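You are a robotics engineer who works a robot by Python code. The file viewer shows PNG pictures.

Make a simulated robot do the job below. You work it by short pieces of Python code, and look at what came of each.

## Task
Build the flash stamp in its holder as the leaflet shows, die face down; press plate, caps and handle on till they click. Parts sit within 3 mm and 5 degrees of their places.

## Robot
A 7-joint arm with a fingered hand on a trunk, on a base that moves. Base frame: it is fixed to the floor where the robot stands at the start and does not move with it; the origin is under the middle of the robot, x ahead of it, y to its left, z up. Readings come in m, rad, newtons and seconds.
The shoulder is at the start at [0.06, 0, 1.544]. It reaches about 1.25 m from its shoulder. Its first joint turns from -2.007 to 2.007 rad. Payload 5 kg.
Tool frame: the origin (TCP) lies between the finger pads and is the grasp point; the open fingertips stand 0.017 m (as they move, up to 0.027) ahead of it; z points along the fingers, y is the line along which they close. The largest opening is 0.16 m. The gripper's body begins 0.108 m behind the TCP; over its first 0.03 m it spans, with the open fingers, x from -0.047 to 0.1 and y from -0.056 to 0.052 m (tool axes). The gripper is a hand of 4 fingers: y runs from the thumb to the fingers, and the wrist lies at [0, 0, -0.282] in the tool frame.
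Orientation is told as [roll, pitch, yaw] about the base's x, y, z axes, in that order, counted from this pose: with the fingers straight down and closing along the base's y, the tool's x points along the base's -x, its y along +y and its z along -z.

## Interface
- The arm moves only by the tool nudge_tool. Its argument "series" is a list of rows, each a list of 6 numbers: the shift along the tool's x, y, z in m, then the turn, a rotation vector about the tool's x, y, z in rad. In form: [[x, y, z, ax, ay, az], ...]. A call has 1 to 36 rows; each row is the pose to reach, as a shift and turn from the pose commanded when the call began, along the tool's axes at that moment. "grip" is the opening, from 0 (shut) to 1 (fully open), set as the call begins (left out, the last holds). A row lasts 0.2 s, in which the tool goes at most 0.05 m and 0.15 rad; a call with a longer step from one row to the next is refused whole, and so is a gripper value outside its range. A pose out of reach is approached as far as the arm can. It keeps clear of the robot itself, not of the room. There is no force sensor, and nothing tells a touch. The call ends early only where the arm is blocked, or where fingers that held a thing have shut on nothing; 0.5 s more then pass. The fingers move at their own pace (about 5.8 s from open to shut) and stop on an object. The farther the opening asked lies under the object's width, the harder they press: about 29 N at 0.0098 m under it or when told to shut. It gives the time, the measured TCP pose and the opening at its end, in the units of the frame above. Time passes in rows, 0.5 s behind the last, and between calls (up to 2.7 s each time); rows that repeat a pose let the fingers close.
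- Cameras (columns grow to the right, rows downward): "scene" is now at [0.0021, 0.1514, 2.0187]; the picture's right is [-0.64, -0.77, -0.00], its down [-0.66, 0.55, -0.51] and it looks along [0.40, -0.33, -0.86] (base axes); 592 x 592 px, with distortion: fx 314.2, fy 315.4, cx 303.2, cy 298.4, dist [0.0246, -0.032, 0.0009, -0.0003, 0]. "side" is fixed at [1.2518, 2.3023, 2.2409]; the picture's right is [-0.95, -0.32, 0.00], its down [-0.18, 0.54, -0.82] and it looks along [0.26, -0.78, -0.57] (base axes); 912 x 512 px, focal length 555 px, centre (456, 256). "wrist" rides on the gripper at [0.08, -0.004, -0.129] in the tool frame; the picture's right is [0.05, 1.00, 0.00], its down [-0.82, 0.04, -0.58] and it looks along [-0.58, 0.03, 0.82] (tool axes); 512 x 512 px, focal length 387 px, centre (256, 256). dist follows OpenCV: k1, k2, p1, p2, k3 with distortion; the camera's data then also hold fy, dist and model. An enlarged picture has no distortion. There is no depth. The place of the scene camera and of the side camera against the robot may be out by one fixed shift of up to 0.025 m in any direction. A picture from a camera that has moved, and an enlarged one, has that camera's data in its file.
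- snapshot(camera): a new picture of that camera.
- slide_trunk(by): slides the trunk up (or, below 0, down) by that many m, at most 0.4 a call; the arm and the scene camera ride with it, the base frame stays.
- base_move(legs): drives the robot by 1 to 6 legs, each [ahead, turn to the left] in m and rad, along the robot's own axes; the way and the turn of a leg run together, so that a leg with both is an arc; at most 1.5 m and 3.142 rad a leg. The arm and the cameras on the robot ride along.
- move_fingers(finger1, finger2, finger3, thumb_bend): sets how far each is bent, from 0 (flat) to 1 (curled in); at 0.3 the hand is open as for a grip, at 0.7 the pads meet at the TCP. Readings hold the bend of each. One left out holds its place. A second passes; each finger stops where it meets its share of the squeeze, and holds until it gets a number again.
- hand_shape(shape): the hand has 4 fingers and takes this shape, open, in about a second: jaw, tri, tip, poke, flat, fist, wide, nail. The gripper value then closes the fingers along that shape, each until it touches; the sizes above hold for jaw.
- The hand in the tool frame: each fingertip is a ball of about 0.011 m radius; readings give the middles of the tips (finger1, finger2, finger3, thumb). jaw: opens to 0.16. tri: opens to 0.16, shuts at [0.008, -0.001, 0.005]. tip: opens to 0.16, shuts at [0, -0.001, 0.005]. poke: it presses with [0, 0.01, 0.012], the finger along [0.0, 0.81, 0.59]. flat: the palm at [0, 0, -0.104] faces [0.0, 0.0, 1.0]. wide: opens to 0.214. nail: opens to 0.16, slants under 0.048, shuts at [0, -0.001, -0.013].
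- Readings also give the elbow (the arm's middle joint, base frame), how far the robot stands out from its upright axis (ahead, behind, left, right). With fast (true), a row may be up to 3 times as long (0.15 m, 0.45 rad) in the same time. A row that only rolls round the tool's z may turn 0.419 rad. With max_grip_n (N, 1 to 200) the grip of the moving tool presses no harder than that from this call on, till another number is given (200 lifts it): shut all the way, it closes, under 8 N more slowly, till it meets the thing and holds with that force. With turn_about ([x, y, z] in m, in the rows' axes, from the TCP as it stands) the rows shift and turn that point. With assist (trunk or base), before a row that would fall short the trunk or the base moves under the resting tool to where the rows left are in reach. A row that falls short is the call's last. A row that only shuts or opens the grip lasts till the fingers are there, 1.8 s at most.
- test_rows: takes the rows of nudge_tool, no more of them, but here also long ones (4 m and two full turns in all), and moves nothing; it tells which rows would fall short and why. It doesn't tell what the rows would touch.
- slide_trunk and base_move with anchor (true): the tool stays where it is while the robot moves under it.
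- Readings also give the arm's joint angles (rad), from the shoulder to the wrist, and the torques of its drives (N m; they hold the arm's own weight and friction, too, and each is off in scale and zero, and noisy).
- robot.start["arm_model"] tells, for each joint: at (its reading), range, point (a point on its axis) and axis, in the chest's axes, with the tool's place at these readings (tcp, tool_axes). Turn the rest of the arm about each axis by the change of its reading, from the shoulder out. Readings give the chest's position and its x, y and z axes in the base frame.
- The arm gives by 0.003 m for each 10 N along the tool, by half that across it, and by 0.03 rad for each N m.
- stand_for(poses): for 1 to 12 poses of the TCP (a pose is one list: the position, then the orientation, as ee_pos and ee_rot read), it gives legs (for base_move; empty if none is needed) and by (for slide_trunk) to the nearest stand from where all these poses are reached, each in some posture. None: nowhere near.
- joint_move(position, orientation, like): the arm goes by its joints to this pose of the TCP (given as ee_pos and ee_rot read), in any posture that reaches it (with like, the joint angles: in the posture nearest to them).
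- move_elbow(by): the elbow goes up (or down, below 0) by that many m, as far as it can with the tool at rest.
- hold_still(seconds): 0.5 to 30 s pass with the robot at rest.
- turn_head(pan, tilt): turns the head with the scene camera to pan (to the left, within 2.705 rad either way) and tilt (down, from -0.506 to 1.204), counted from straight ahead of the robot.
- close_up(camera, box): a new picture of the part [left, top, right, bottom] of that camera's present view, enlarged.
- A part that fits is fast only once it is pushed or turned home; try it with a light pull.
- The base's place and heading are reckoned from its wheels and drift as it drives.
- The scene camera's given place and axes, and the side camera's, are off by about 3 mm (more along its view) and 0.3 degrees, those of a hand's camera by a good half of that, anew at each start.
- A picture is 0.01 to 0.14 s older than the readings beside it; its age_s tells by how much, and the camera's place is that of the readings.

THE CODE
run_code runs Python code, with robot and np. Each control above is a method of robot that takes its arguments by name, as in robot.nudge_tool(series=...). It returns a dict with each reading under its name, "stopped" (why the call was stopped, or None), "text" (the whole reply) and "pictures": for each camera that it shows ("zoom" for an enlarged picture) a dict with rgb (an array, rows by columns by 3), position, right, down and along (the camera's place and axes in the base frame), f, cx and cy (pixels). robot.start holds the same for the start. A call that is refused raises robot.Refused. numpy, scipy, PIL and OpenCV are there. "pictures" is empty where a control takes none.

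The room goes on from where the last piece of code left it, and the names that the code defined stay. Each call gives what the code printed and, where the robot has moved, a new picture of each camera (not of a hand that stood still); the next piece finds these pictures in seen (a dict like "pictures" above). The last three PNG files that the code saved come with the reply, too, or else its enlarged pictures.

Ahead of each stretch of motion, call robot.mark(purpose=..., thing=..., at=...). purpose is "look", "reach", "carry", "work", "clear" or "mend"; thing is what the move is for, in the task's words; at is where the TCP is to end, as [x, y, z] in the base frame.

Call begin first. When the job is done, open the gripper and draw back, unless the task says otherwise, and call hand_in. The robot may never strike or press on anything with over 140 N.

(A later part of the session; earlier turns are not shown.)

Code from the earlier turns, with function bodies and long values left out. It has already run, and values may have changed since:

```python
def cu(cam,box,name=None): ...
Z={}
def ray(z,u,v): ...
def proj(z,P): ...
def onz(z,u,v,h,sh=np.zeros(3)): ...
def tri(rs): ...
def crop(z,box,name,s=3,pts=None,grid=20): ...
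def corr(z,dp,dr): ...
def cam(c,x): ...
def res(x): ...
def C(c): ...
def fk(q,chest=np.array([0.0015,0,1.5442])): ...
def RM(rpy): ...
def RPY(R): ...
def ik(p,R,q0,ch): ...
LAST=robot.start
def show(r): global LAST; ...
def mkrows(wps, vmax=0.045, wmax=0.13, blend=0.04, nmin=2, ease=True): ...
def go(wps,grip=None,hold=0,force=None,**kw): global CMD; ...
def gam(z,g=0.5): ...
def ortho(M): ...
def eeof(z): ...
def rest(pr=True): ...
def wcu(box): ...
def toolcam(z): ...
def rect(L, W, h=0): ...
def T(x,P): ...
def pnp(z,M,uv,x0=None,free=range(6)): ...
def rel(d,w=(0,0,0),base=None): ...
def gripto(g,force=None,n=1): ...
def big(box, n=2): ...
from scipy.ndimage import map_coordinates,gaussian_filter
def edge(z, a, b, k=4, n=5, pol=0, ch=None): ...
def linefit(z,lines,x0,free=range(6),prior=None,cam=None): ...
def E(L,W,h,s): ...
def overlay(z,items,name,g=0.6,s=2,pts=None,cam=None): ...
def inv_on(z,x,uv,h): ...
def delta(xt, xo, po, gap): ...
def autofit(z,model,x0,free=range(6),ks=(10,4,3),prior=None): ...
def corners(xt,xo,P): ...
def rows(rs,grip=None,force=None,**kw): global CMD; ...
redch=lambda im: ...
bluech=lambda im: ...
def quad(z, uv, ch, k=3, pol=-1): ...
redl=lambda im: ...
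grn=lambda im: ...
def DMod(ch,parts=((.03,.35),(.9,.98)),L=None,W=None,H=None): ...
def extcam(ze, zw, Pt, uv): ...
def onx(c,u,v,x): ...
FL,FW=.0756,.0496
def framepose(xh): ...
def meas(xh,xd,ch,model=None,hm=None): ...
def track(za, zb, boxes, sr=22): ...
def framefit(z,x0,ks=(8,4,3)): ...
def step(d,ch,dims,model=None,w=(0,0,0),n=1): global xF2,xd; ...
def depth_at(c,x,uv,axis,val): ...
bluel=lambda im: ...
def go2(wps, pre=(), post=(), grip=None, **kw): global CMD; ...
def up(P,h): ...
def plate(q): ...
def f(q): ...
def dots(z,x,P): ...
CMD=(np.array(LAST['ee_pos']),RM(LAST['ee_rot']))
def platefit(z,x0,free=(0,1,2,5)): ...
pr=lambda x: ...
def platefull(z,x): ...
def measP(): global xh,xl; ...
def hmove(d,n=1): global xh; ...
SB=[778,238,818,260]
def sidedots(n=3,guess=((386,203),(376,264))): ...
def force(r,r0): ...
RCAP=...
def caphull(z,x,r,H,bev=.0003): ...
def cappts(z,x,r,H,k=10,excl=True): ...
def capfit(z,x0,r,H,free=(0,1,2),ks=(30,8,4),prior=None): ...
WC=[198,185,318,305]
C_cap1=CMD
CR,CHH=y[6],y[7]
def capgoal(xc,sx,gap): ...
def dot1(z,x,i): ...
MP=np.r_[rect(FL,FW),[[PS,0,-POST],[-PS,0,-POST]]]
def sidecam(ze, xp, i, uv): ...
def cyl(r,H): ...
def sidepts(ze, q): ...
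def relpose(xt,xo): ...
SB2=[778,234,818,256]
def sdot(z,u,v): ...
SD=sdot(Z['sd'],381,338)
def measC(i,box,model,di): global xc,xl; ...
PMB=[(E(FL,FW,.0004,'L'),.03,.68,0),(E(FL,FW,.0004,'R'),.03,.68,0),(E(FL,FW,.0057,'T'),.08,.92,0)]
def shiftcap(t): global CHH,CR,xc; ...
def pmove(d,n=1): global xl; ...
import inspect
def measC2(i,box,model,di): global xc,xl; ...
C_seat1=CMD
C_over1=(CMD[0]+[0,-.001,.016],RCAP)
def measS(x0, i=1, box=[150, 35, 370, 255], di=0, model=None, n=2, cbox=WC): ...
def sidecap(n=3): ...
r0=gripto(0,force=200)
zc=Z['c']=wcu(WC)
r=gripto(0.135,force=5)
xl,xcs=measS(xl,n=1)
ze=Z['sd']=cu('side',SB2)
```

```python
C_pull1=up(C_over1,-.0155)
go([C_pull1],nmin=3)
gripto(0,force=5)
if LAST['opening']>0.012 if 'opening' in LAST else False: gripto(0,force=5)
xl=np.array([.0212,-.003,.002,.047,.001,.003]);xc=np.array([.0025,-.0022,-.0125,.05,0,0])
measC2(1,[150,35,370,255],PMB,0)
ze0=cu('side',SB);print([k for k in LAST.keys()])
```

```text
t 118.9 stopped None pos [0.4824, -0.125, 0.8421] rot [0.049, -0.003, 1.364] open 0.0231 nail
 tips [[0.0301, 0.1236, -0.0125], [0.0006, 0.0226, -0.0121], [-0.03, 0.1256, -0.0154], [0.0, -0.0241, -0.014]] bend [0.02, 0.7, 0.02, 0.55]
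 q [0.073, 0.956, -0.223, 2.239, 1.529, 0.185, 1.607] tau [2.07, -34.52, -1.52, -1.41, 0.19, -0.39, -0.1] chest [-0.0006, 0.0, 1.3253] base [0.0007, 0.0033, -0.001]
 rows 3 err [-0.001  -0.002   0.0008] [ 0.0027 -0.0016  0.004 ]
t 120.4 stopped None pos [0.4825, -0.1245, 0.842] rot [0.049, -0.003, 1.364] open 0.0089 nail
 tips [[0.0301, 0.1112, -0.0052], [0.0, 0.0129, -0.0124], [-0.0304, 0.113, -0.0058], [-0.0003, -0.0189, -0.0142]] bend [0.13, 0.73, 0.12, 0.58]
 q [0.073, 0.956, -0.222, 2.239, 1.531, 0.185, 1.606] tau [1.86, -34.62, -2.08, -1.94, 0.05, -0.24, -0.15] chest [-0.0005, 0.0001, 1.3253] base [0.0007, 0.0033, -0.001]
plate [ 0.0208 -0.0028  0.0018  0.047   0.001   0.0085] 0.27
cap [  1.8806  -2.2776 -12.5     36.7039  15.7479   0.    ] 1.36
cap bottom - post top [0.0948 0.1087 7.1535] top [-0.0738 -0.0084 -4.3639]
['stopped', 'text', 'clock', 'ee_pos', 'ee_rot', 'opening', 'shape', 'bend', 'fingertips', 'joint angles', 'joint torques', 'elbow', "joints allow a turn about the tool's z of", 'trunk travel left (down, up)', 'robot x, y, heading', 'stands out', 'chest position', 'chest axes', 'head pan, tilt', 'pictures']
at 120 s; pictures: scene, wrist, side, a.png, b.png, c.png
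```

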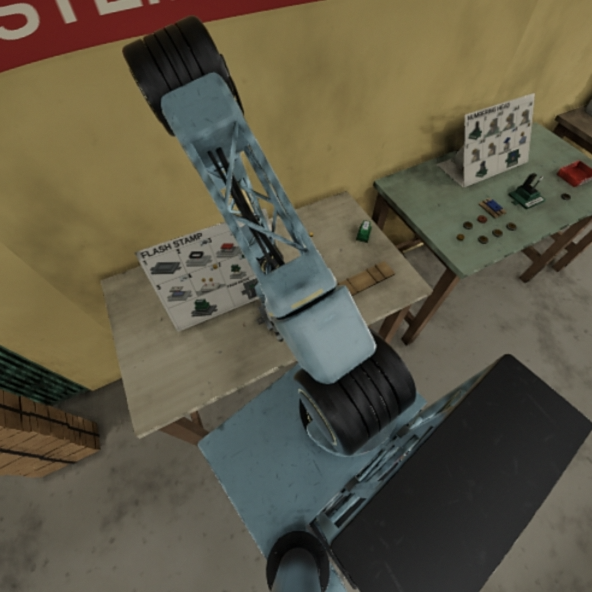

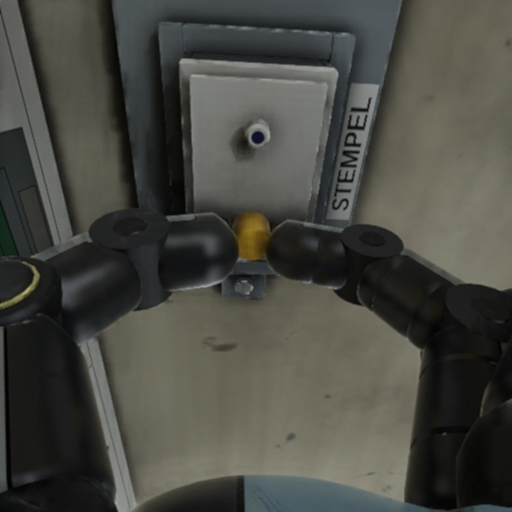

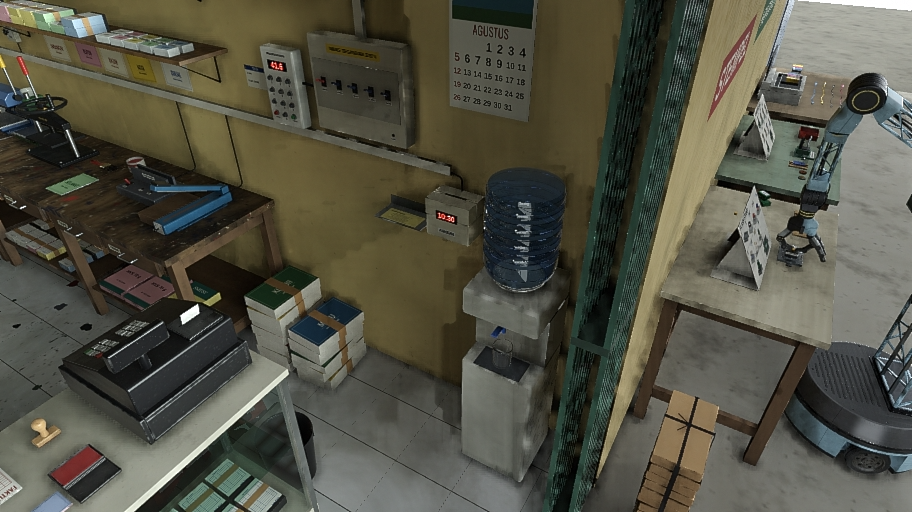

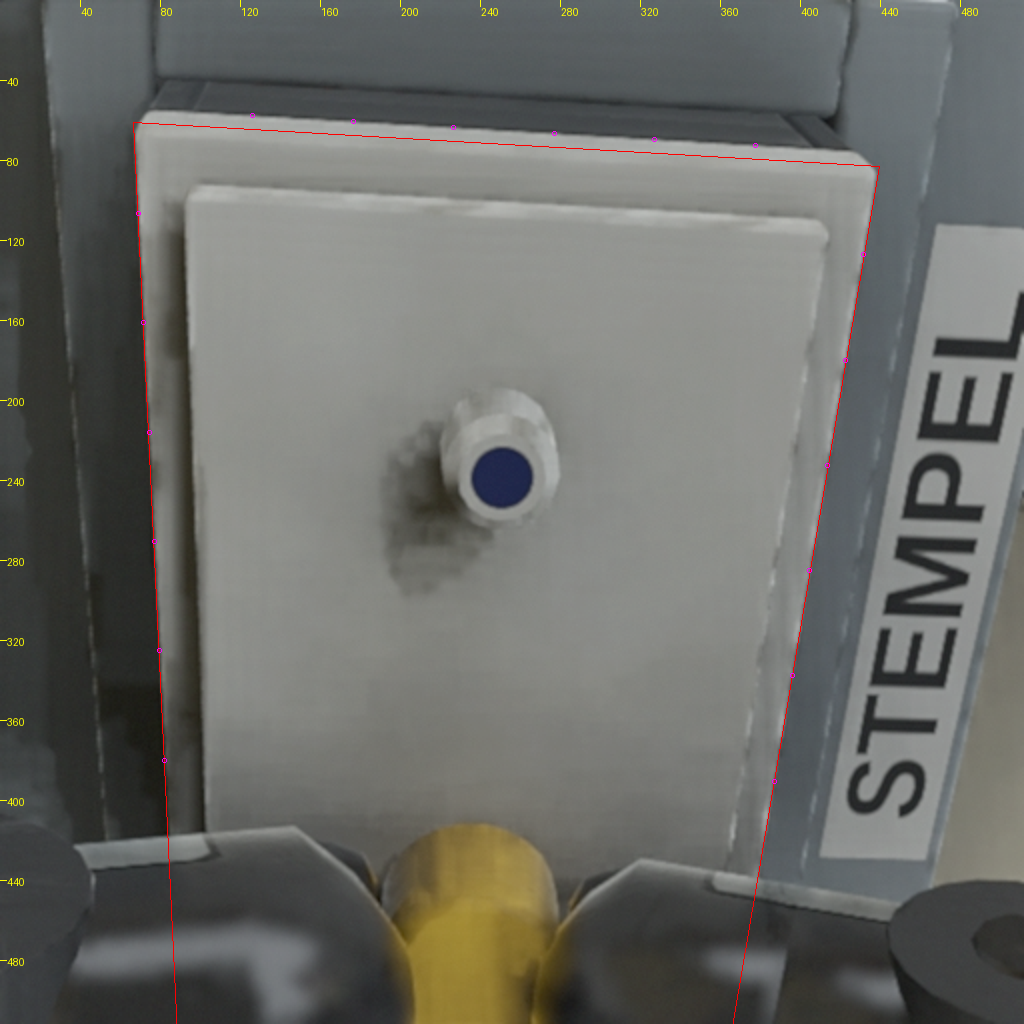

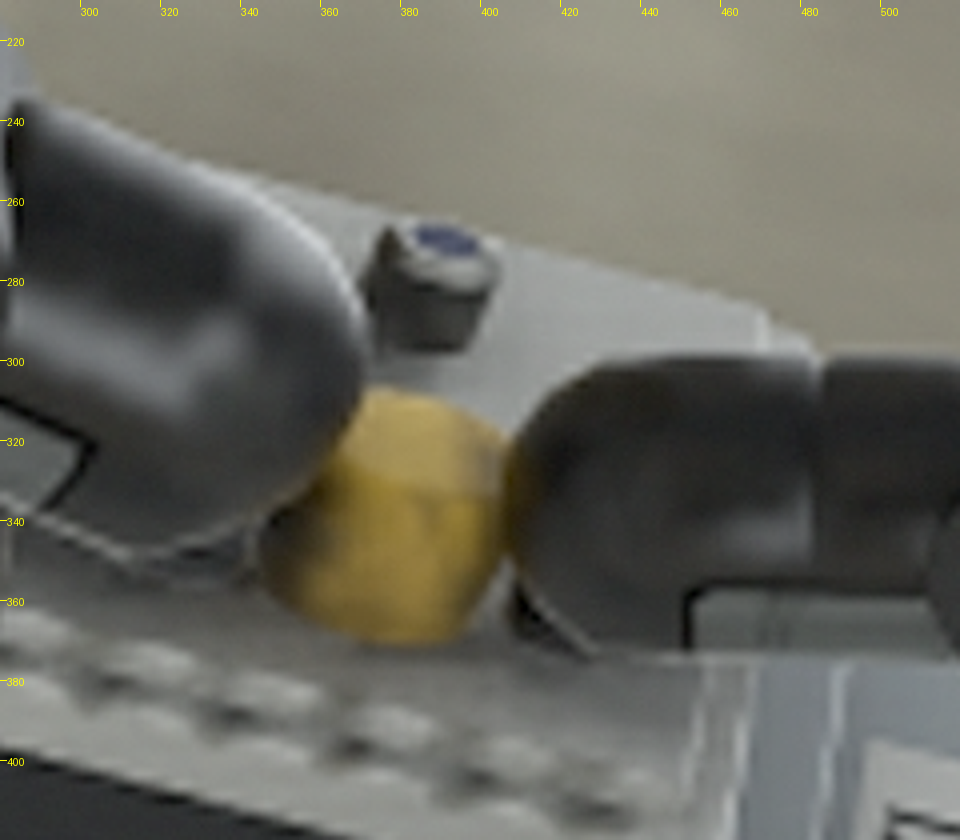

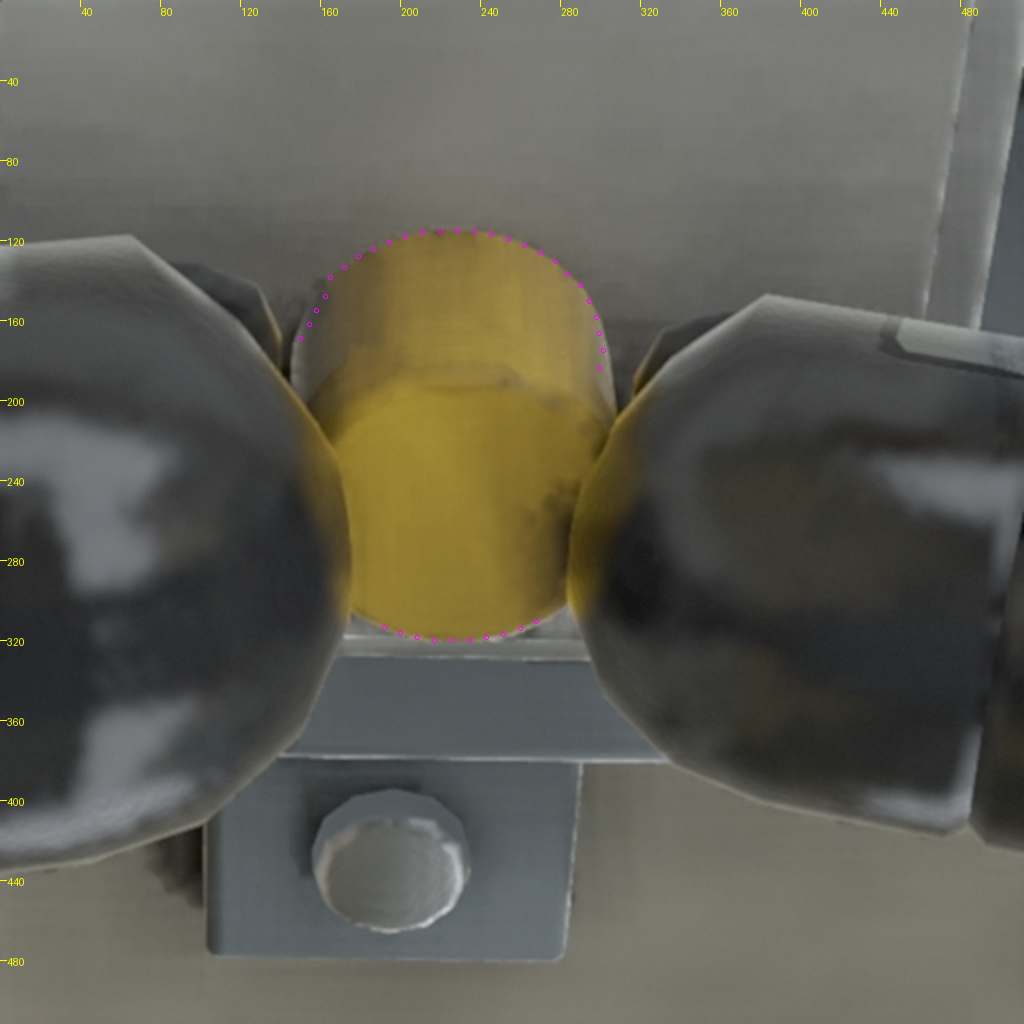

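```python
robot.mark(purpose='work',thing='cap',at=list(C_pull1[0]+[0,0,.004]))
go([up(C_pull1,.004)],nmin=2,ease=False)
ze1=cu('side',SB)
from PIL import Image
def pair(a,b,box,name,s=2,g=.7):
    A=[np.array(Image.fromarray(gam(z,g)['rgb']).crop(box).resize(((box[2]-box[0])*s,(box[3]-box[1])*s),Image.BICUBIC)) for z in (a,b)]
    Image.fromarray(np.hstack(A)).save(name)
pair(ze0,ze1,(240,150,520,440),'b.png')
zc=wcu(WC);overlay(zc,[],'c.png',g=.7)
```

```text
t 121.2 stopped None pos [0.4833, -0.124, 0.8449] rot [0.049, -0.003, 1.364] open 0.0085 nail
 tips [[0.03, 0.0999, 0.002], [0.0, 0.0129, -0.0124], [-0.03, 0.1009, 0.0019], [-0.0003, -0.0189, -0.0142]] bend [0.23, 0.73, 0.22, 0.58]
 q [0.066, 0.949, -0.23, 2.243, 1.506, 0.19, 1.63] tau [2.14, -34.44, -2.53, -1.24, 0.11, -0.26, -0.14] chest [-0.0005, 0.0001, 1.3253] base [0.0007, 0.0033, -0.001]
 rows 2 err [-0.0001 -0.001  -0.0004] [ 0.0027 -0.0016  0.004 ]
at 121 s; pictures: scene, wrist, side, b.png, c.png
```

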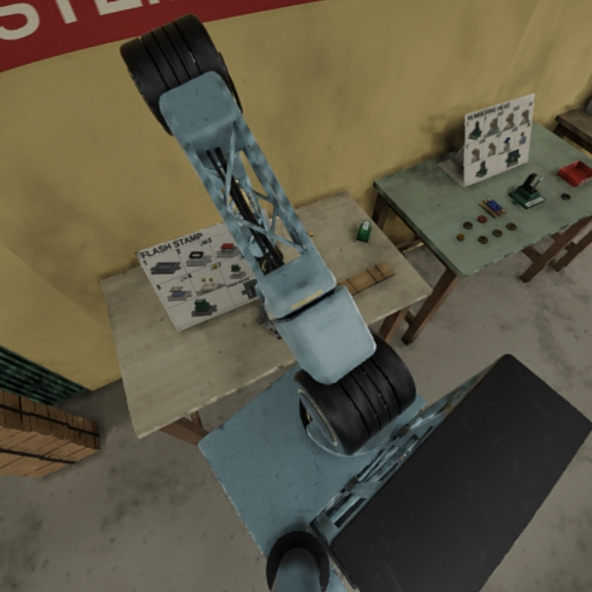

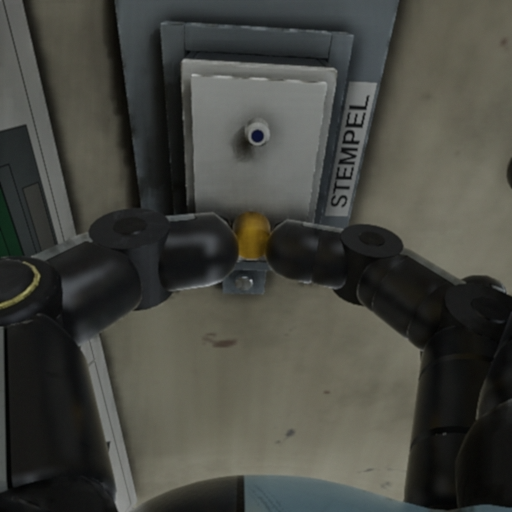

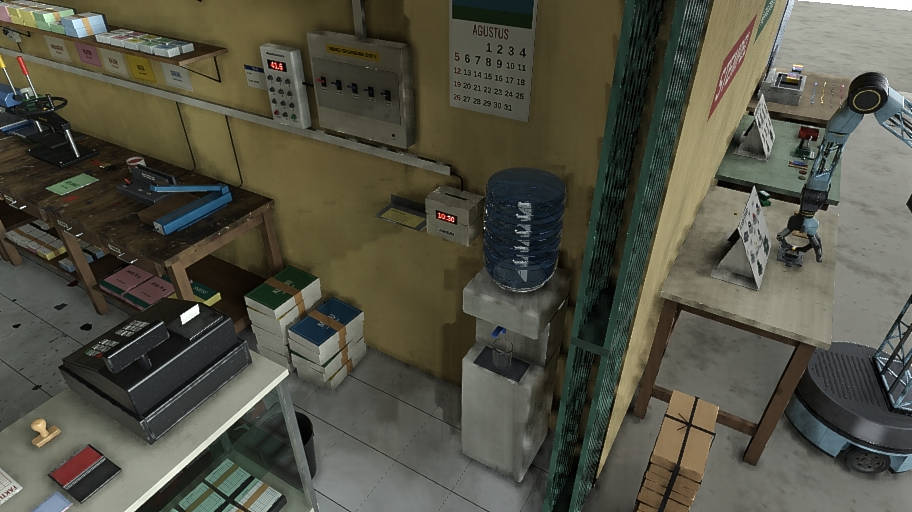

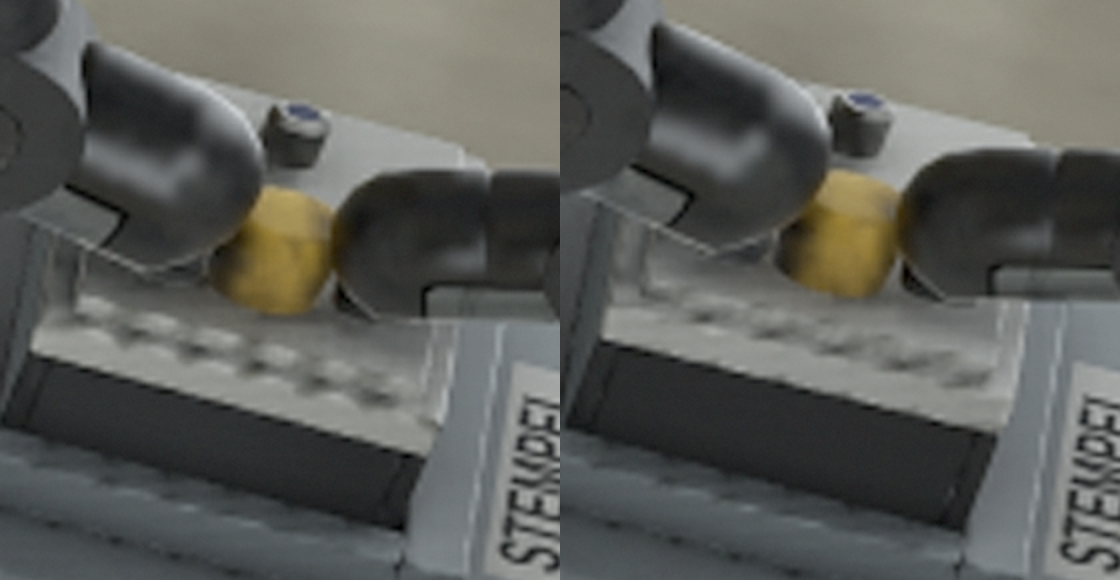

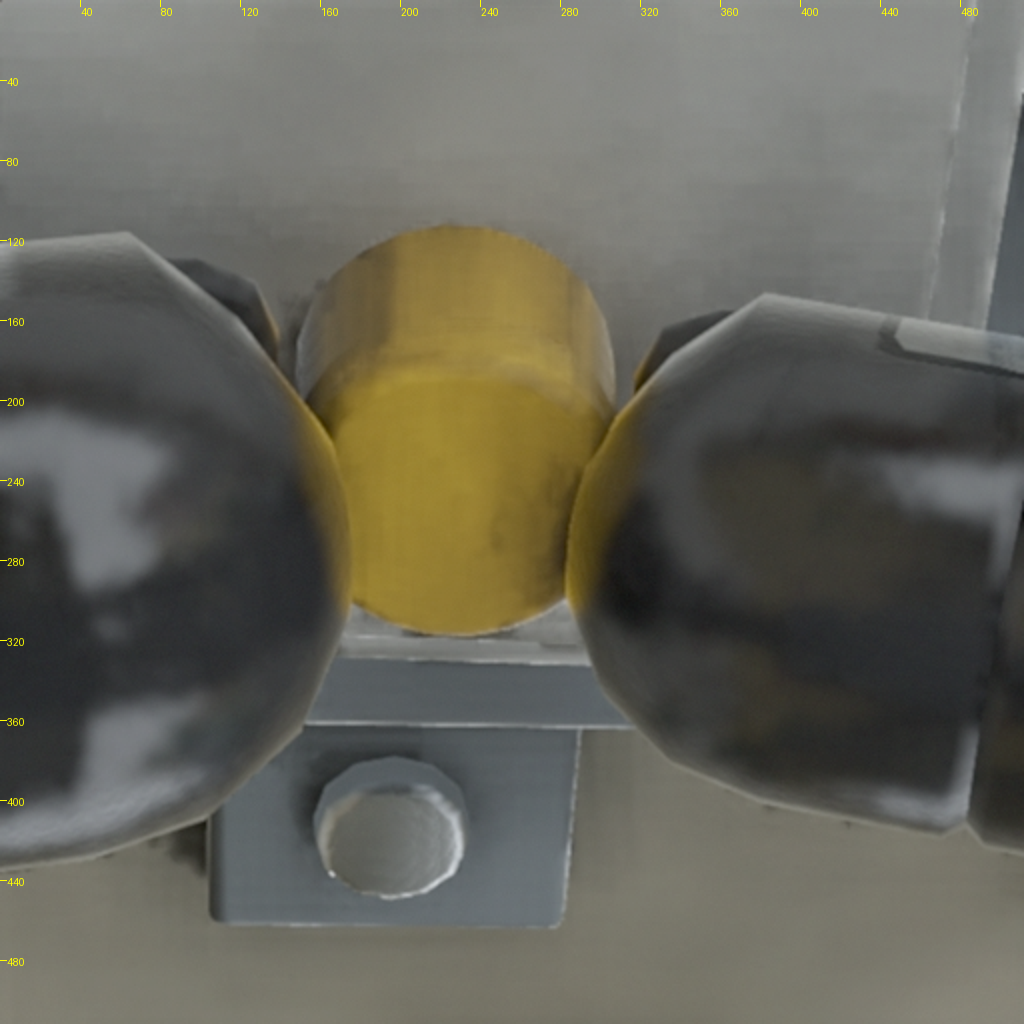

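```python
go([up(C_pull1,-.0003)],nmin=2,ease=False)
robot.mark(purpose='clear',thing='cap',at=list(C_pull1[0]+[0,0,.03]))
gripto(0.145)
print(C_cap1[0])
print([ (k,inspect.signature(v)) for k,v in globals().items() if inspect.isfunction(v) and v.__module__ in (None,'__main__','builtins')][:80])
s=robot.snapshot(camera='scene')['pictures']['scene']
z=cu('scene',[285,185,435,335],'a.png')
for P in [(0.688,-0.466,.806),(0.578,-0.412,.8005),(0.572,-0.472,.8005),(0.79,-0.49,.8005),(0.55,-0.638,.857)]: print(proj(z,np.array([P])))
overlay(z,[(np.array([(0.688,-0.466,.806),(0.584,-0.412,.8005),(0.572,-0.472,.8005)]),'red'),(np.array([(0.688,-0.466,.806),(0.79,-0.49,.8005)]),'blue')],'a.png',g=.8)
ze1=cu('side',SB);pair(ze0,ze1,(240,150,520,440),'b.png')
```

```text
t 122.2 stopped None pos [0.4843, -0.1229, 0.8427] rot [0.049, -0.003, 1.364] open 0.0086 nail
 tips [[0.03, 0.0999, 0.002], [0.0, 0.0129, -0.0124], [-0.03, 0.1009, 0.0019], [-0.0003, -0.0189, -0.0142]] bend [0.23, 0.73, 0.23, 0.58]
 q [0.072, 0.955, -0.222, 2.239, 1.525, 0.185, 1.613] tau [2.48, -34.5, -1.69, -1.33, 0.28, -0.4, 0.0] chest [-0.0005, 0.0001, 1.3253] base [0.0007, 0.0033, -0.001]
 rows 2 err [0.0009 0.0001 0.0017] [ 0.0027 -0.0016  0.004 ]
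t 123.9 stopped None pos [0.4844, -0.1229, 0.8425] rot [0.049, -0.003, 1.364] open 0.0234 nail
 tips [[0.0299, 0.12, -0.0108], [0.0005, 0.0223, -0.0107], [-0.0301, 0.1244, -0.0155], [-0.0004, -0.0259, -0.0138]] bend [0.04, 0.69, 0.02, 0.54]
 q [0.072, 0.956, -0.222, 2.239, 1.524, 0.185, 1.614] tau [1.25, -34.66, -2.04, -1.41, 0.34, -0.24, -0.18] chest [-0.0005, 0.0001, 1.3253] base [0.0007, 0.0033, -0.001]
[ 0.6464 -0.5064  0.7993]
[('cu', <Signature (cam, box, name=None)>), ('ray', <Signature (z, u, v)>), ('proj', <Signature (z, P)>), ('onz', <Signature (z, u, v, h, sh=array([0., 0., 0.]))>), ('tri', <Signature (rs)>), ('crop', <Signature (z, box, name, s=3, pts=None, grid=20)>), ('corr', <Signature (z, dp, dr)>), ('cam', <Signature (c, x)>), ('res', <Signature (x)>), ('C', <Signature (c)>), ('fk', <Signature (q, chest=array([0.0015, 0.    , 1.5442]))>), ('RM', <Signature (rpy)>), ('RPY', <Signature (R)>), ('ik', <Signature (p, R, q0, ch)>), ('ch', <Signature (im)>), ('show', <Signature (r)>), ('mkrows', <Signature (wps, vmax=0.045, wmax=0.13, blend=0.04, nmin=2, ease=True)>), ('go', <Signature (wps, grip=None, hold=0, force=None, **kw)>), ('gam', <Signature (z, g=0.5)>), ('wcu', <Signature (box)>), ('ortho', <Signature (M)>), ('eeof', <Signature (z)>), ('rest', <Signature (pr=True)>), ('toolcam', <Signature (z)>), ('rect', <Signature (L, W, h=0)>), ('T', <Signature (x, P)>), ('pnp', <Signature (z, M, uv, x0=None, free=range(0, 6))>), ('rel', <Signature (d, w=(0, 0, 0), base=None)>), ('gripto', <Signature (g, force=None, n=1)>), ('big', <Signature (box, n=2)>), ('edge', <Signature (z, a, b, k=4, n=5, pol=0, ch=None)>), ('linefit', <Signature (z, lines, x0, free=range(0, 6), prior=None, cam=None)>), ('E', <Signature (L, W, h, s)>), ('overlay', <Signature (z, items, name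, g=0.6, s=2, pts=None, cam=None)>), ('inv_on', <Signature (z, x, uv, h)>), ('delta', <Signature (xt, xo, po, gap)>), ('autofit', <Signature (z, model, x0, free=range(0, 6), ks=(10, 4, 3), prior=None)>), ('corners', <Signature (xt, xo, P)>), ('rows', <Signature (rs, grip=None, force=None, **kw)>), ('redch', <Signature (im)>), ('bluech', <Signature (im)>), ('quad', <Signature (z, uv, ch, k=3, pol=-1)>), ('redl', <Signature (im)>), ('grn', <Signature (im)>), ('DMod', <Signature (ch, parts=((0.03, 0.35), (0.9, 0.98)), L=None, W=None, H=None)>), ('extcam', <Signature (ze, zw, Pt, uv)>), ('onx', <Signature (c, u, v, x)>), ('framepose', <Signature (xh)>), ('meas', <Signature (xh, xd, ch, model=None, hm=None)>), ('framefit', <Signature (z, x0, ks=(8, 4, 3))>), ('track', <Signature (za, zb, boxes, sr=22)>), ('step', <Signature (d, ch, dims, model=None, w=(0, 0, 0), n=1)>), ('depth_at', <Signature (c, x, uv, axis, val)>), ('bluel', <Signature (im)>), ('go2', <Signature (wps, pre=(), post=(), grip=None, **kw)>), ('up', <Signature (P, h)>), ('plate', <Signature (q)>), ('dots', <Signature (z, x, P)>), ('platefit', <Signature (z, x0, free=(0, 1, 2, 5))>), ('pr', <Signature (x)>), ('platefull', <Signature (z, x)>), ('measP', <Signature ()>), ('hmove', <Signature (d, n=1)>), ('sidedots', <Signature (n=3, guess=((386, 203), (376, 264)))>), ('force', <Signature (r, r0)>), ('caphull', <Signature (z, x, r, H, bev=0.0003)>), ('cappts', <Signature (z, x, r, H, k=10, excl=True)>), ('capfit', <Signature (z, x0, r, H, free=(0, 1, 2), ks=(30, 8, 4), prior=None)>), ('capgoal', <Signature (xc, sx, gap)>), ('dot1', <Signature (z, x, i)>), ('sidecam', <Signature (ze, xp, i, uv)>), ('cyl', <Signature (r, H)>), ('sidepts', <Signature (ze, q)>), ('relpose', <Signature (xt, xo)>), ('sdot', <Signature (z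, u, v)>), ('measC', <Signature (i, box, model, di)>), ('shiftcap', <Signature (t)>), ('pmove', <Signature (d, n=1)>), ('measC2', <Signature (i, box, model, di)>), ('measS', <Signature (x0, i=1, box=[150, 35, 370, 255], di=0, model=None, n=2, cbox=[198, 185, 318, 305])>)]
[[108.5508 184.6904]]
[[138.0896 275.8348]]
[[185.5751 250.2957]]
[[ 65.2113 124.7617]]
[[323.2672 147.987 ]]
at 124 s; pictures: scene, wrist, side, a.png, b.png
```

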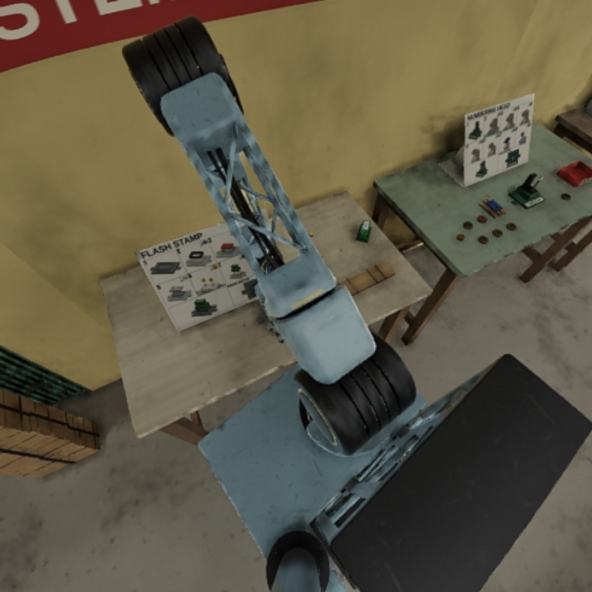

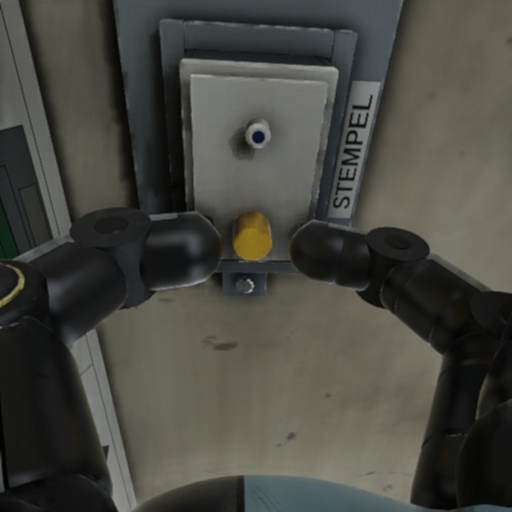

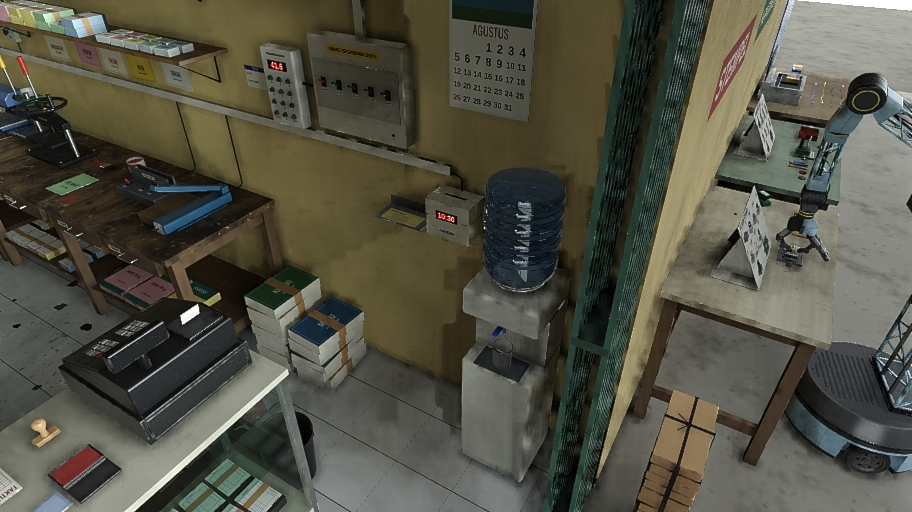

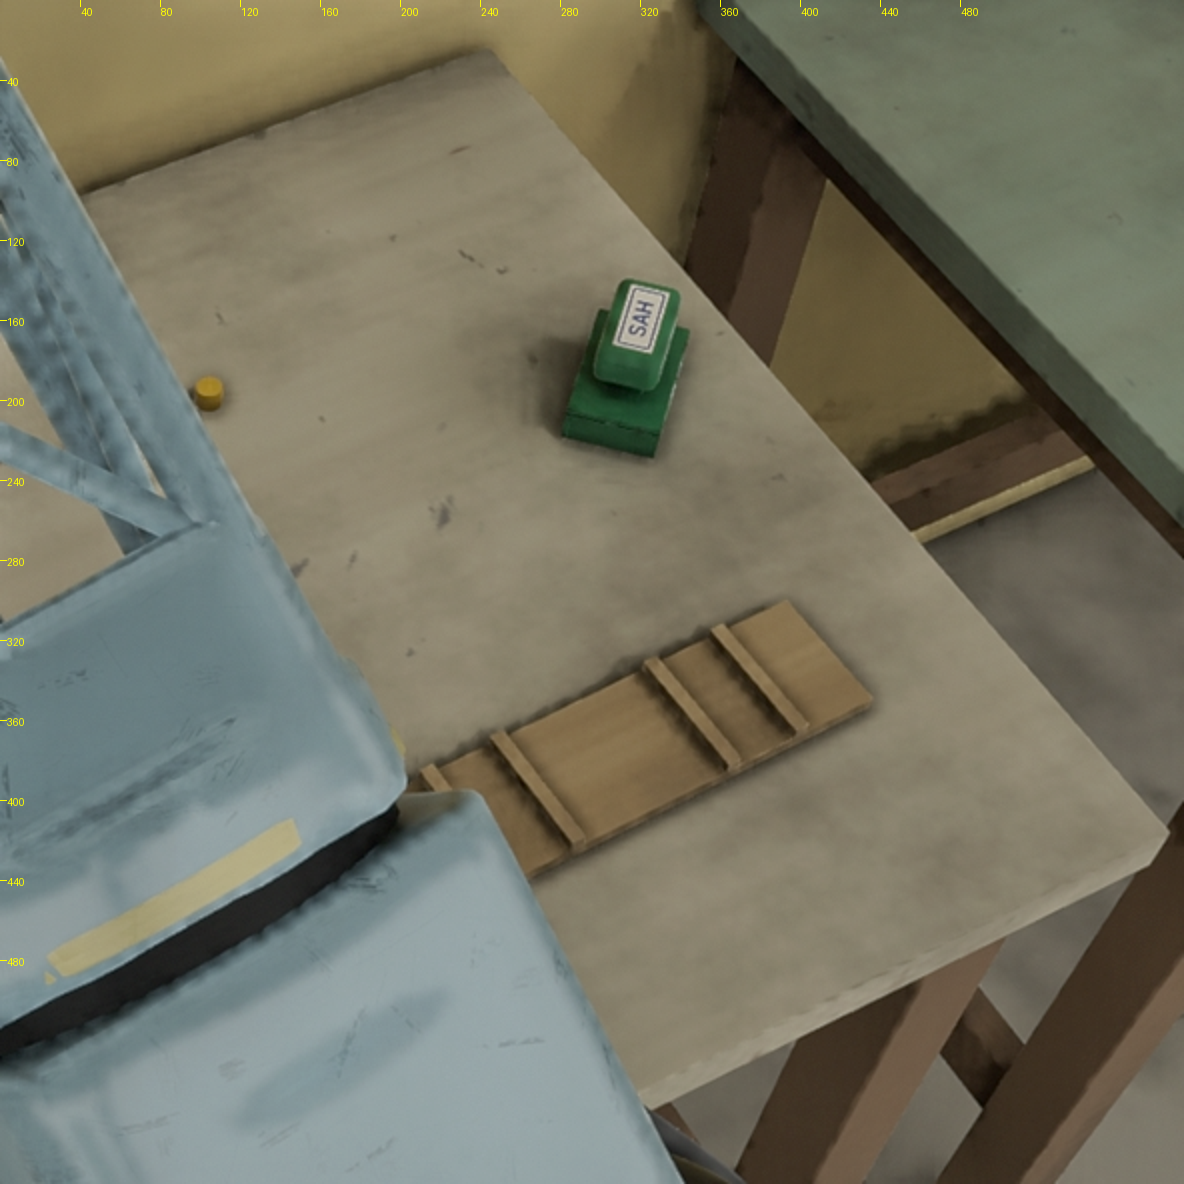

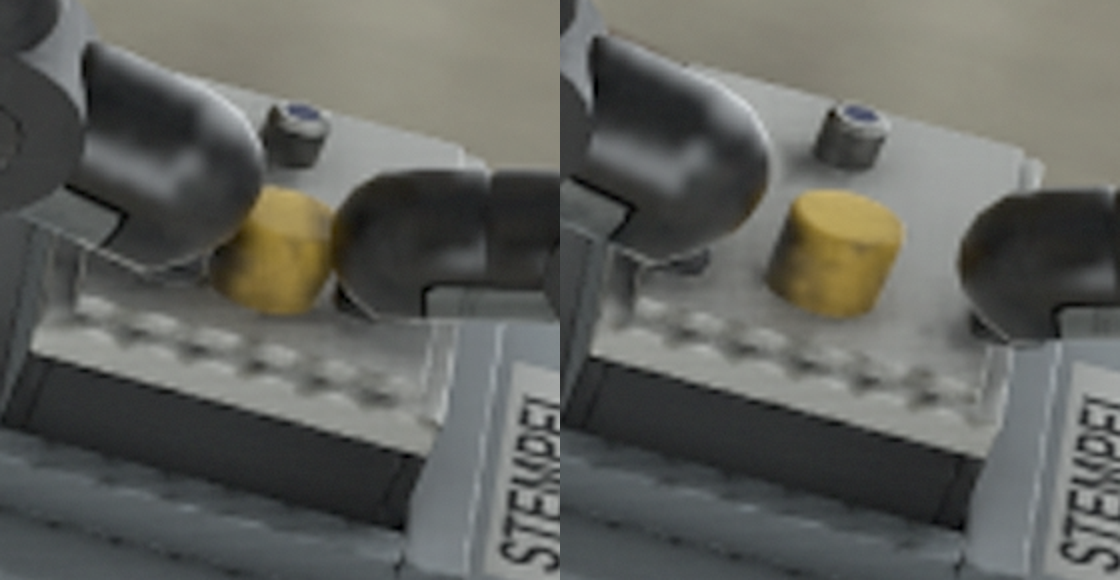

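```python
robot.mark(purpose='reach',thing='cap',at=[0.6854,-0.4644,0.7995])
r=go([up(C_pull1,.035),(np.array([0.50,-0.35,0.878]),RCAP),(np.array([0.675,-0.458,0.85]),RCAP),(np.array([0.6854,-0.4644,0.826]),RCAP)],blend=0.04)
zc=Z['c']=wcu([190,150,330,290])
y,e,P=capfit(zc,np.array([.002,-.003,.013,.047,0,0]),CR,CHH,free=(0,1,2));print(y*1000,e)
overlay(zc,[],'c.png',g=.7,pts=P);rest()
```

```text
t 127.1 stopped None pos [0.6865, -0.465, 0.8263] rot [0.05, -0.004, 1.365] open 0.0234 nail
 tips [[0.03, 0.1233, -0.0134], [0.0005, 0.0223, -0.0107], [-0.0301, 0.1244, -0.0155], [-0.0004, -0.0259, -0.0138]] bend [0.02, 0.69, 0.02, 0.54]
 q [0.258, 1.351, -0.66, 1.279, 0.894, 0.862, 2.203] tau [2.56, -47.66, -9.37, -8.57, 0.08, -0.19, -0.2] chest [-0.0006, 0.0, 1.3253] base [0.0007, 0.0033, -0.001]
 rows 13 err [ 0.0011 -0.0006  0.0003] [ 0.0039 -0.0008  0.005 ]
[ 1.1555 -3.2567 12.7265 47.      0.      0.      7.0719 11.5192] 1.1997274790309251
rest [ 0.686  -0.465   0.8258] [ 0.0508 -0.0052  1.3619] vs cmd [ 0.0006 -0.0006 -0.0002] [ 0.0053 -0.0003  0.0019]
at 127 s; pictures: scene, wrist, side, c.png
```

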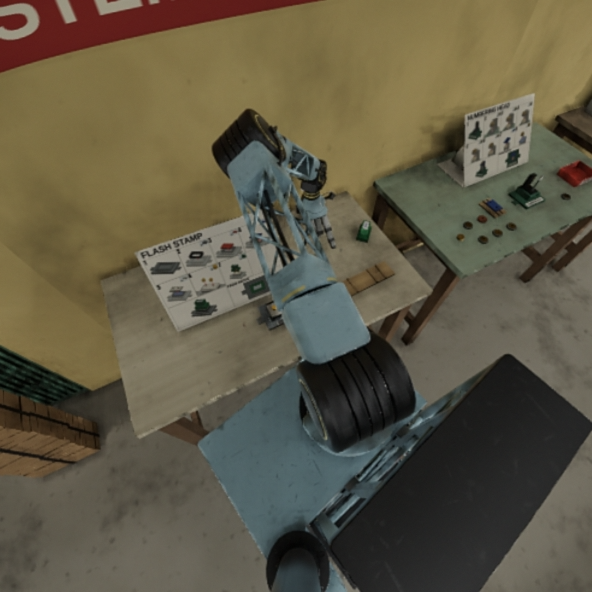

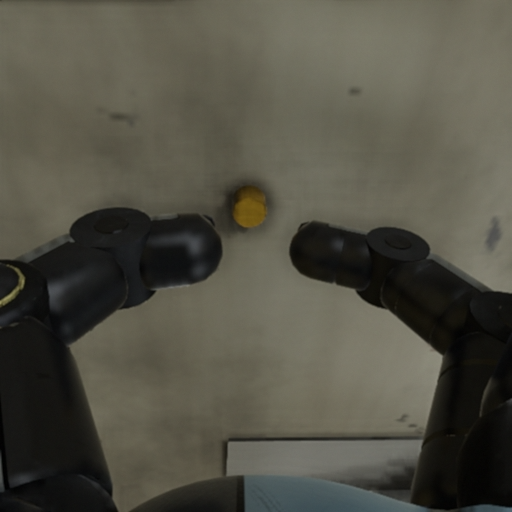

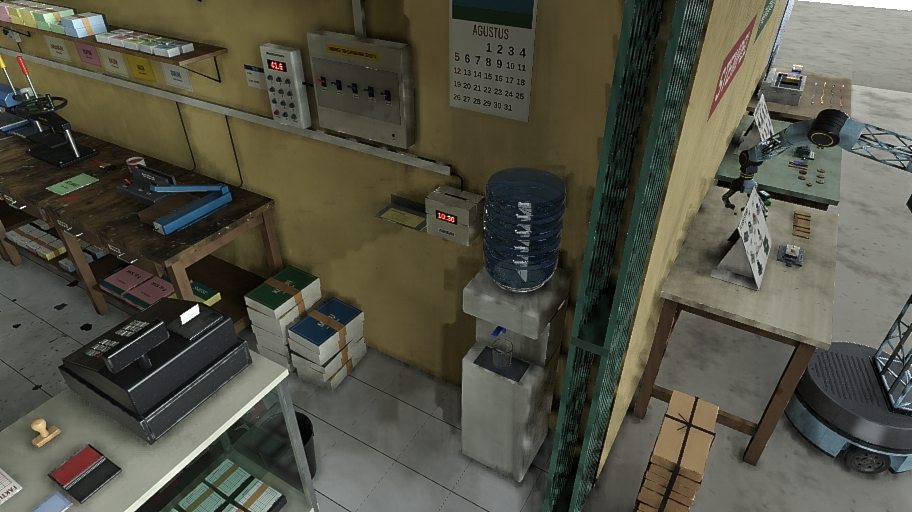

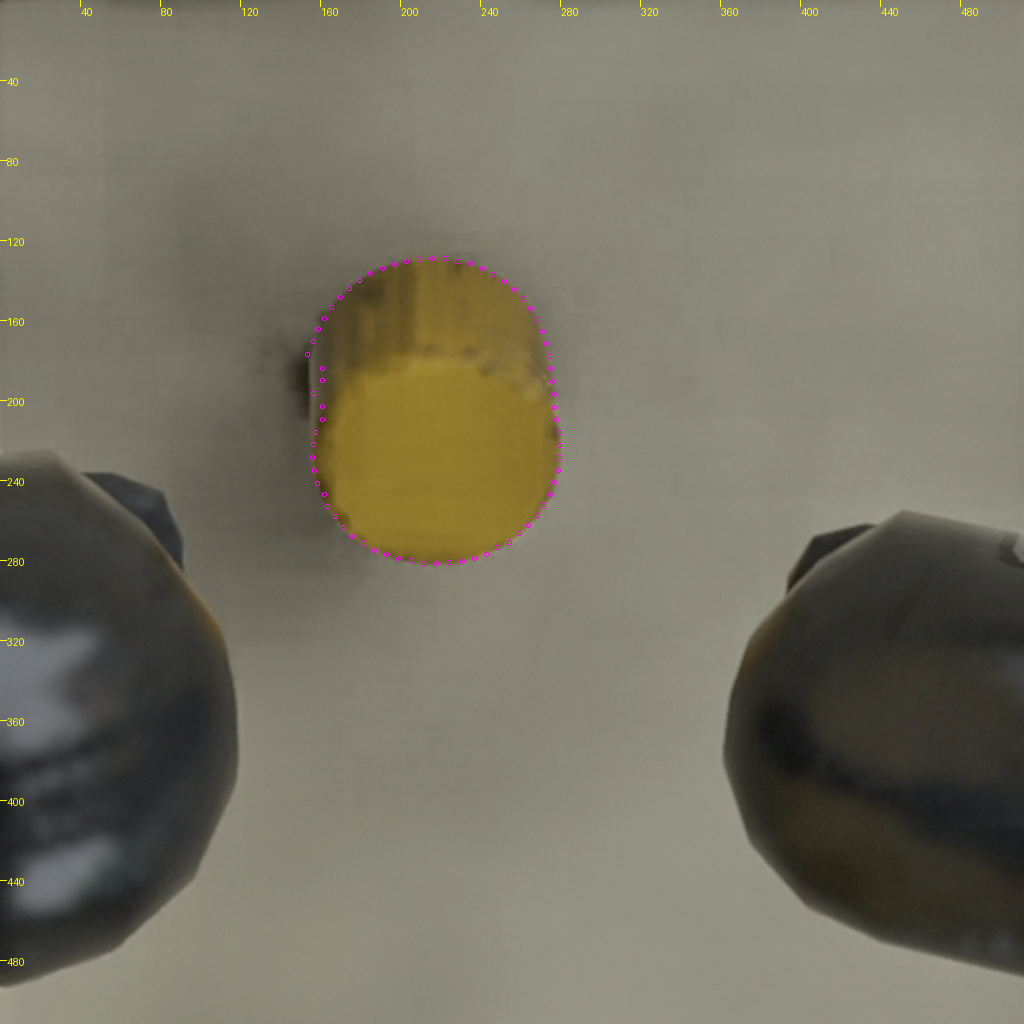

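```python
d=y[:3]-np.array([.0024,-.0022,-.0137])
C_cap2=rel(d);print(C_cap2[0])
r0=LAST
r=rows([d*.45,d*.78,d*.93,d]);print(force(r,r0))
zc=Z['c']=wcu(WC)
y,e,P=capfit(zc,np.array([.0024,-.0022,-.0137,.047,0,0]),CR,CHH,free=(0,1,2));print(y*1000,e)
overlay(zc,[],'c.png',g=.7,pts=P)
```

```text
[ 0.6854 -0.4631  0.7996]
t 128.1 stopped None pos [0.6864, -0.4633, 0.7988] rot [0.049, -0.002, 1.365] open 0.0235 nail
 tips [[0.03, 0.1233, -0.0134], [0.0005, 0.0223, -0.0107], [-0.0301, 0.1244, -0.0155], [0.0004, -0.0236, -0.0135]] bend [0.02, 0.69, 0.02, 0.55]
 q [0.258, 1.395, -0.661, 1.255, 0.925, 0.848, 2.197] tau [2.63, -46.72, -9.26, -7.76, 0.33, -0.3, -0.11] chest [0.0006, -0.0003, 1.3248] base [0.0007, 0.0033, -0.001]
[-0.6309  0.1666 -0.8693]
[  3.1311  -1.8863 -13.6038  47.       0.       0.       7.0719  11.5192] 1.9897681377177874
at 128 s; pictures: scene, wrist, side, c.png
```

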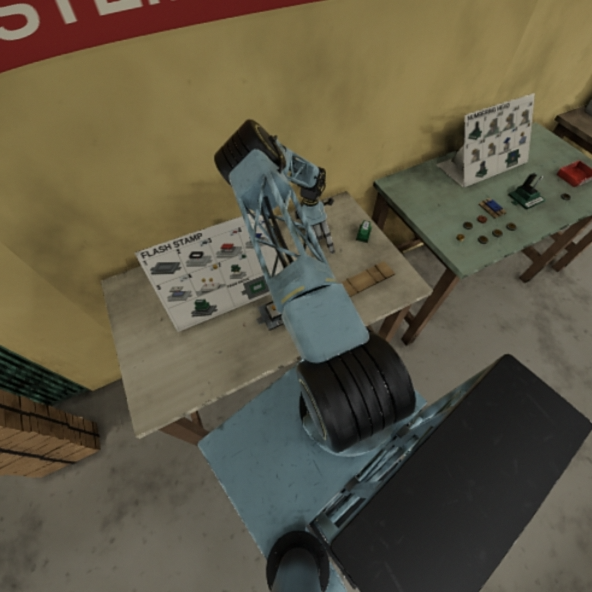

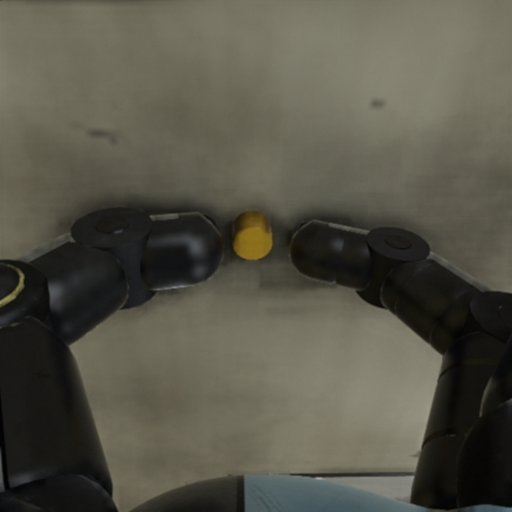

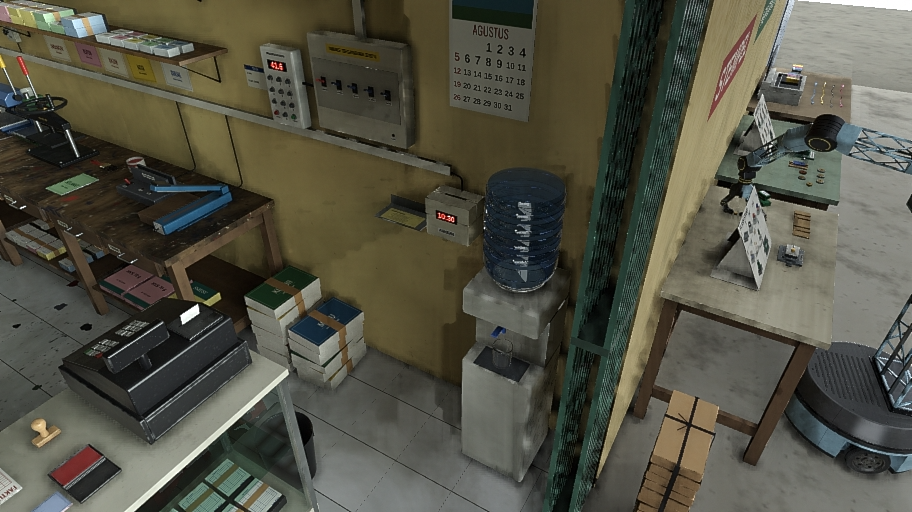

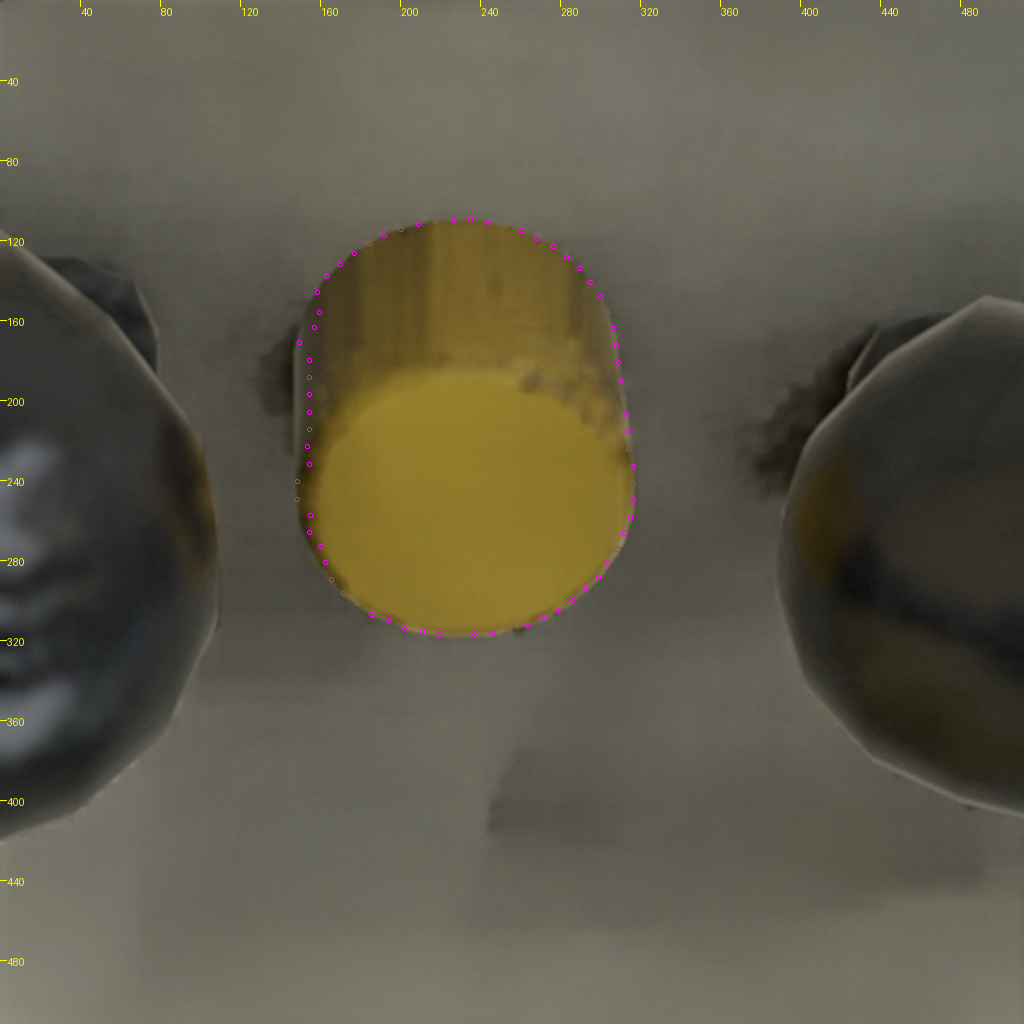

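```python
r=gripto(0,force=5)
if r['opening']>0.011: r=gripto(0,force=5)
robot.mark(purpose='carry',thing='cap',at=[0.4755,-0.160,0.841])
r=rows([CMD[1].T@np.array([0,0,h]) for h in (.005,.013,.021)])
zc=Z['c']=wcu(WC)
for fr in [(0,1,2),(0,1,3,4)]:
    y,e,P=capfit(zc,np.array([.003,-.0022,-.0137,.055,0,0]),CR,CHH,free=fr,ks=(12,4));print(y*1000,e)
overlay(zc,[],'c.png',g=.7,pts=P)
```

```text
t 129.6 stopped None pos [0.6847, -0.4634, 0.7992] rot [0.049, -0.002, 1.365] open 0.0085 nail
 tips [[0.0306, 0.113, -0.0063], [-0.0002, 0.0134, -0.0122], [-0.0305, 0.1153, -0.007], [-0.0006, -0.0192, -0.0138]] bend [0.11, 0.73, 0.1, 0.57]
 q [0.26, 1.395, -0.66, 1.257, 0.925, 0.845, 2.194] tau [2.26, -45.08, -9.29, -6.99, -0.18, -0.09, -0.02] chest [0.0006, -0.0003, 1.3248] base [0.0007, 0.0033, -0.001]
t 130.7 stopped None pos [0.6859, -0.4628, 0.8197] rot [0.049, -0.002, 1.365] open 0.0085 nail
 tips [[0.0299, 0.1087, -0.0034], [-0.0003, 0.0136, -0.0118], [-0.0303, 0.1074, -0.0026], [-0.0006, -0.0192, -0.0138]] bend [0.15, 0.73, 0.17, 0.58]
 q [0.251, 1.361, -0.667, 1.281, 0.915, 0.859, 2.192] tau [2.14, -46.48, -9.26, -8.25, -0.06, -0.06, -0.1] chest [0.0007, -0.0004, 1.3247] base [0.0007, 0.0033, -0.001]
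[  4.0751  -2.0325 -14.4383  55.       0.       0.       7.0719  11.5192] 0.7158572688115687
[  3.3007  -2.1791 -13.7     39.4117  46.5468   0.       7.0719  11.5192] 0.6742150133918378
at 131 s; pictures: scene, wrist, side, c.png
```

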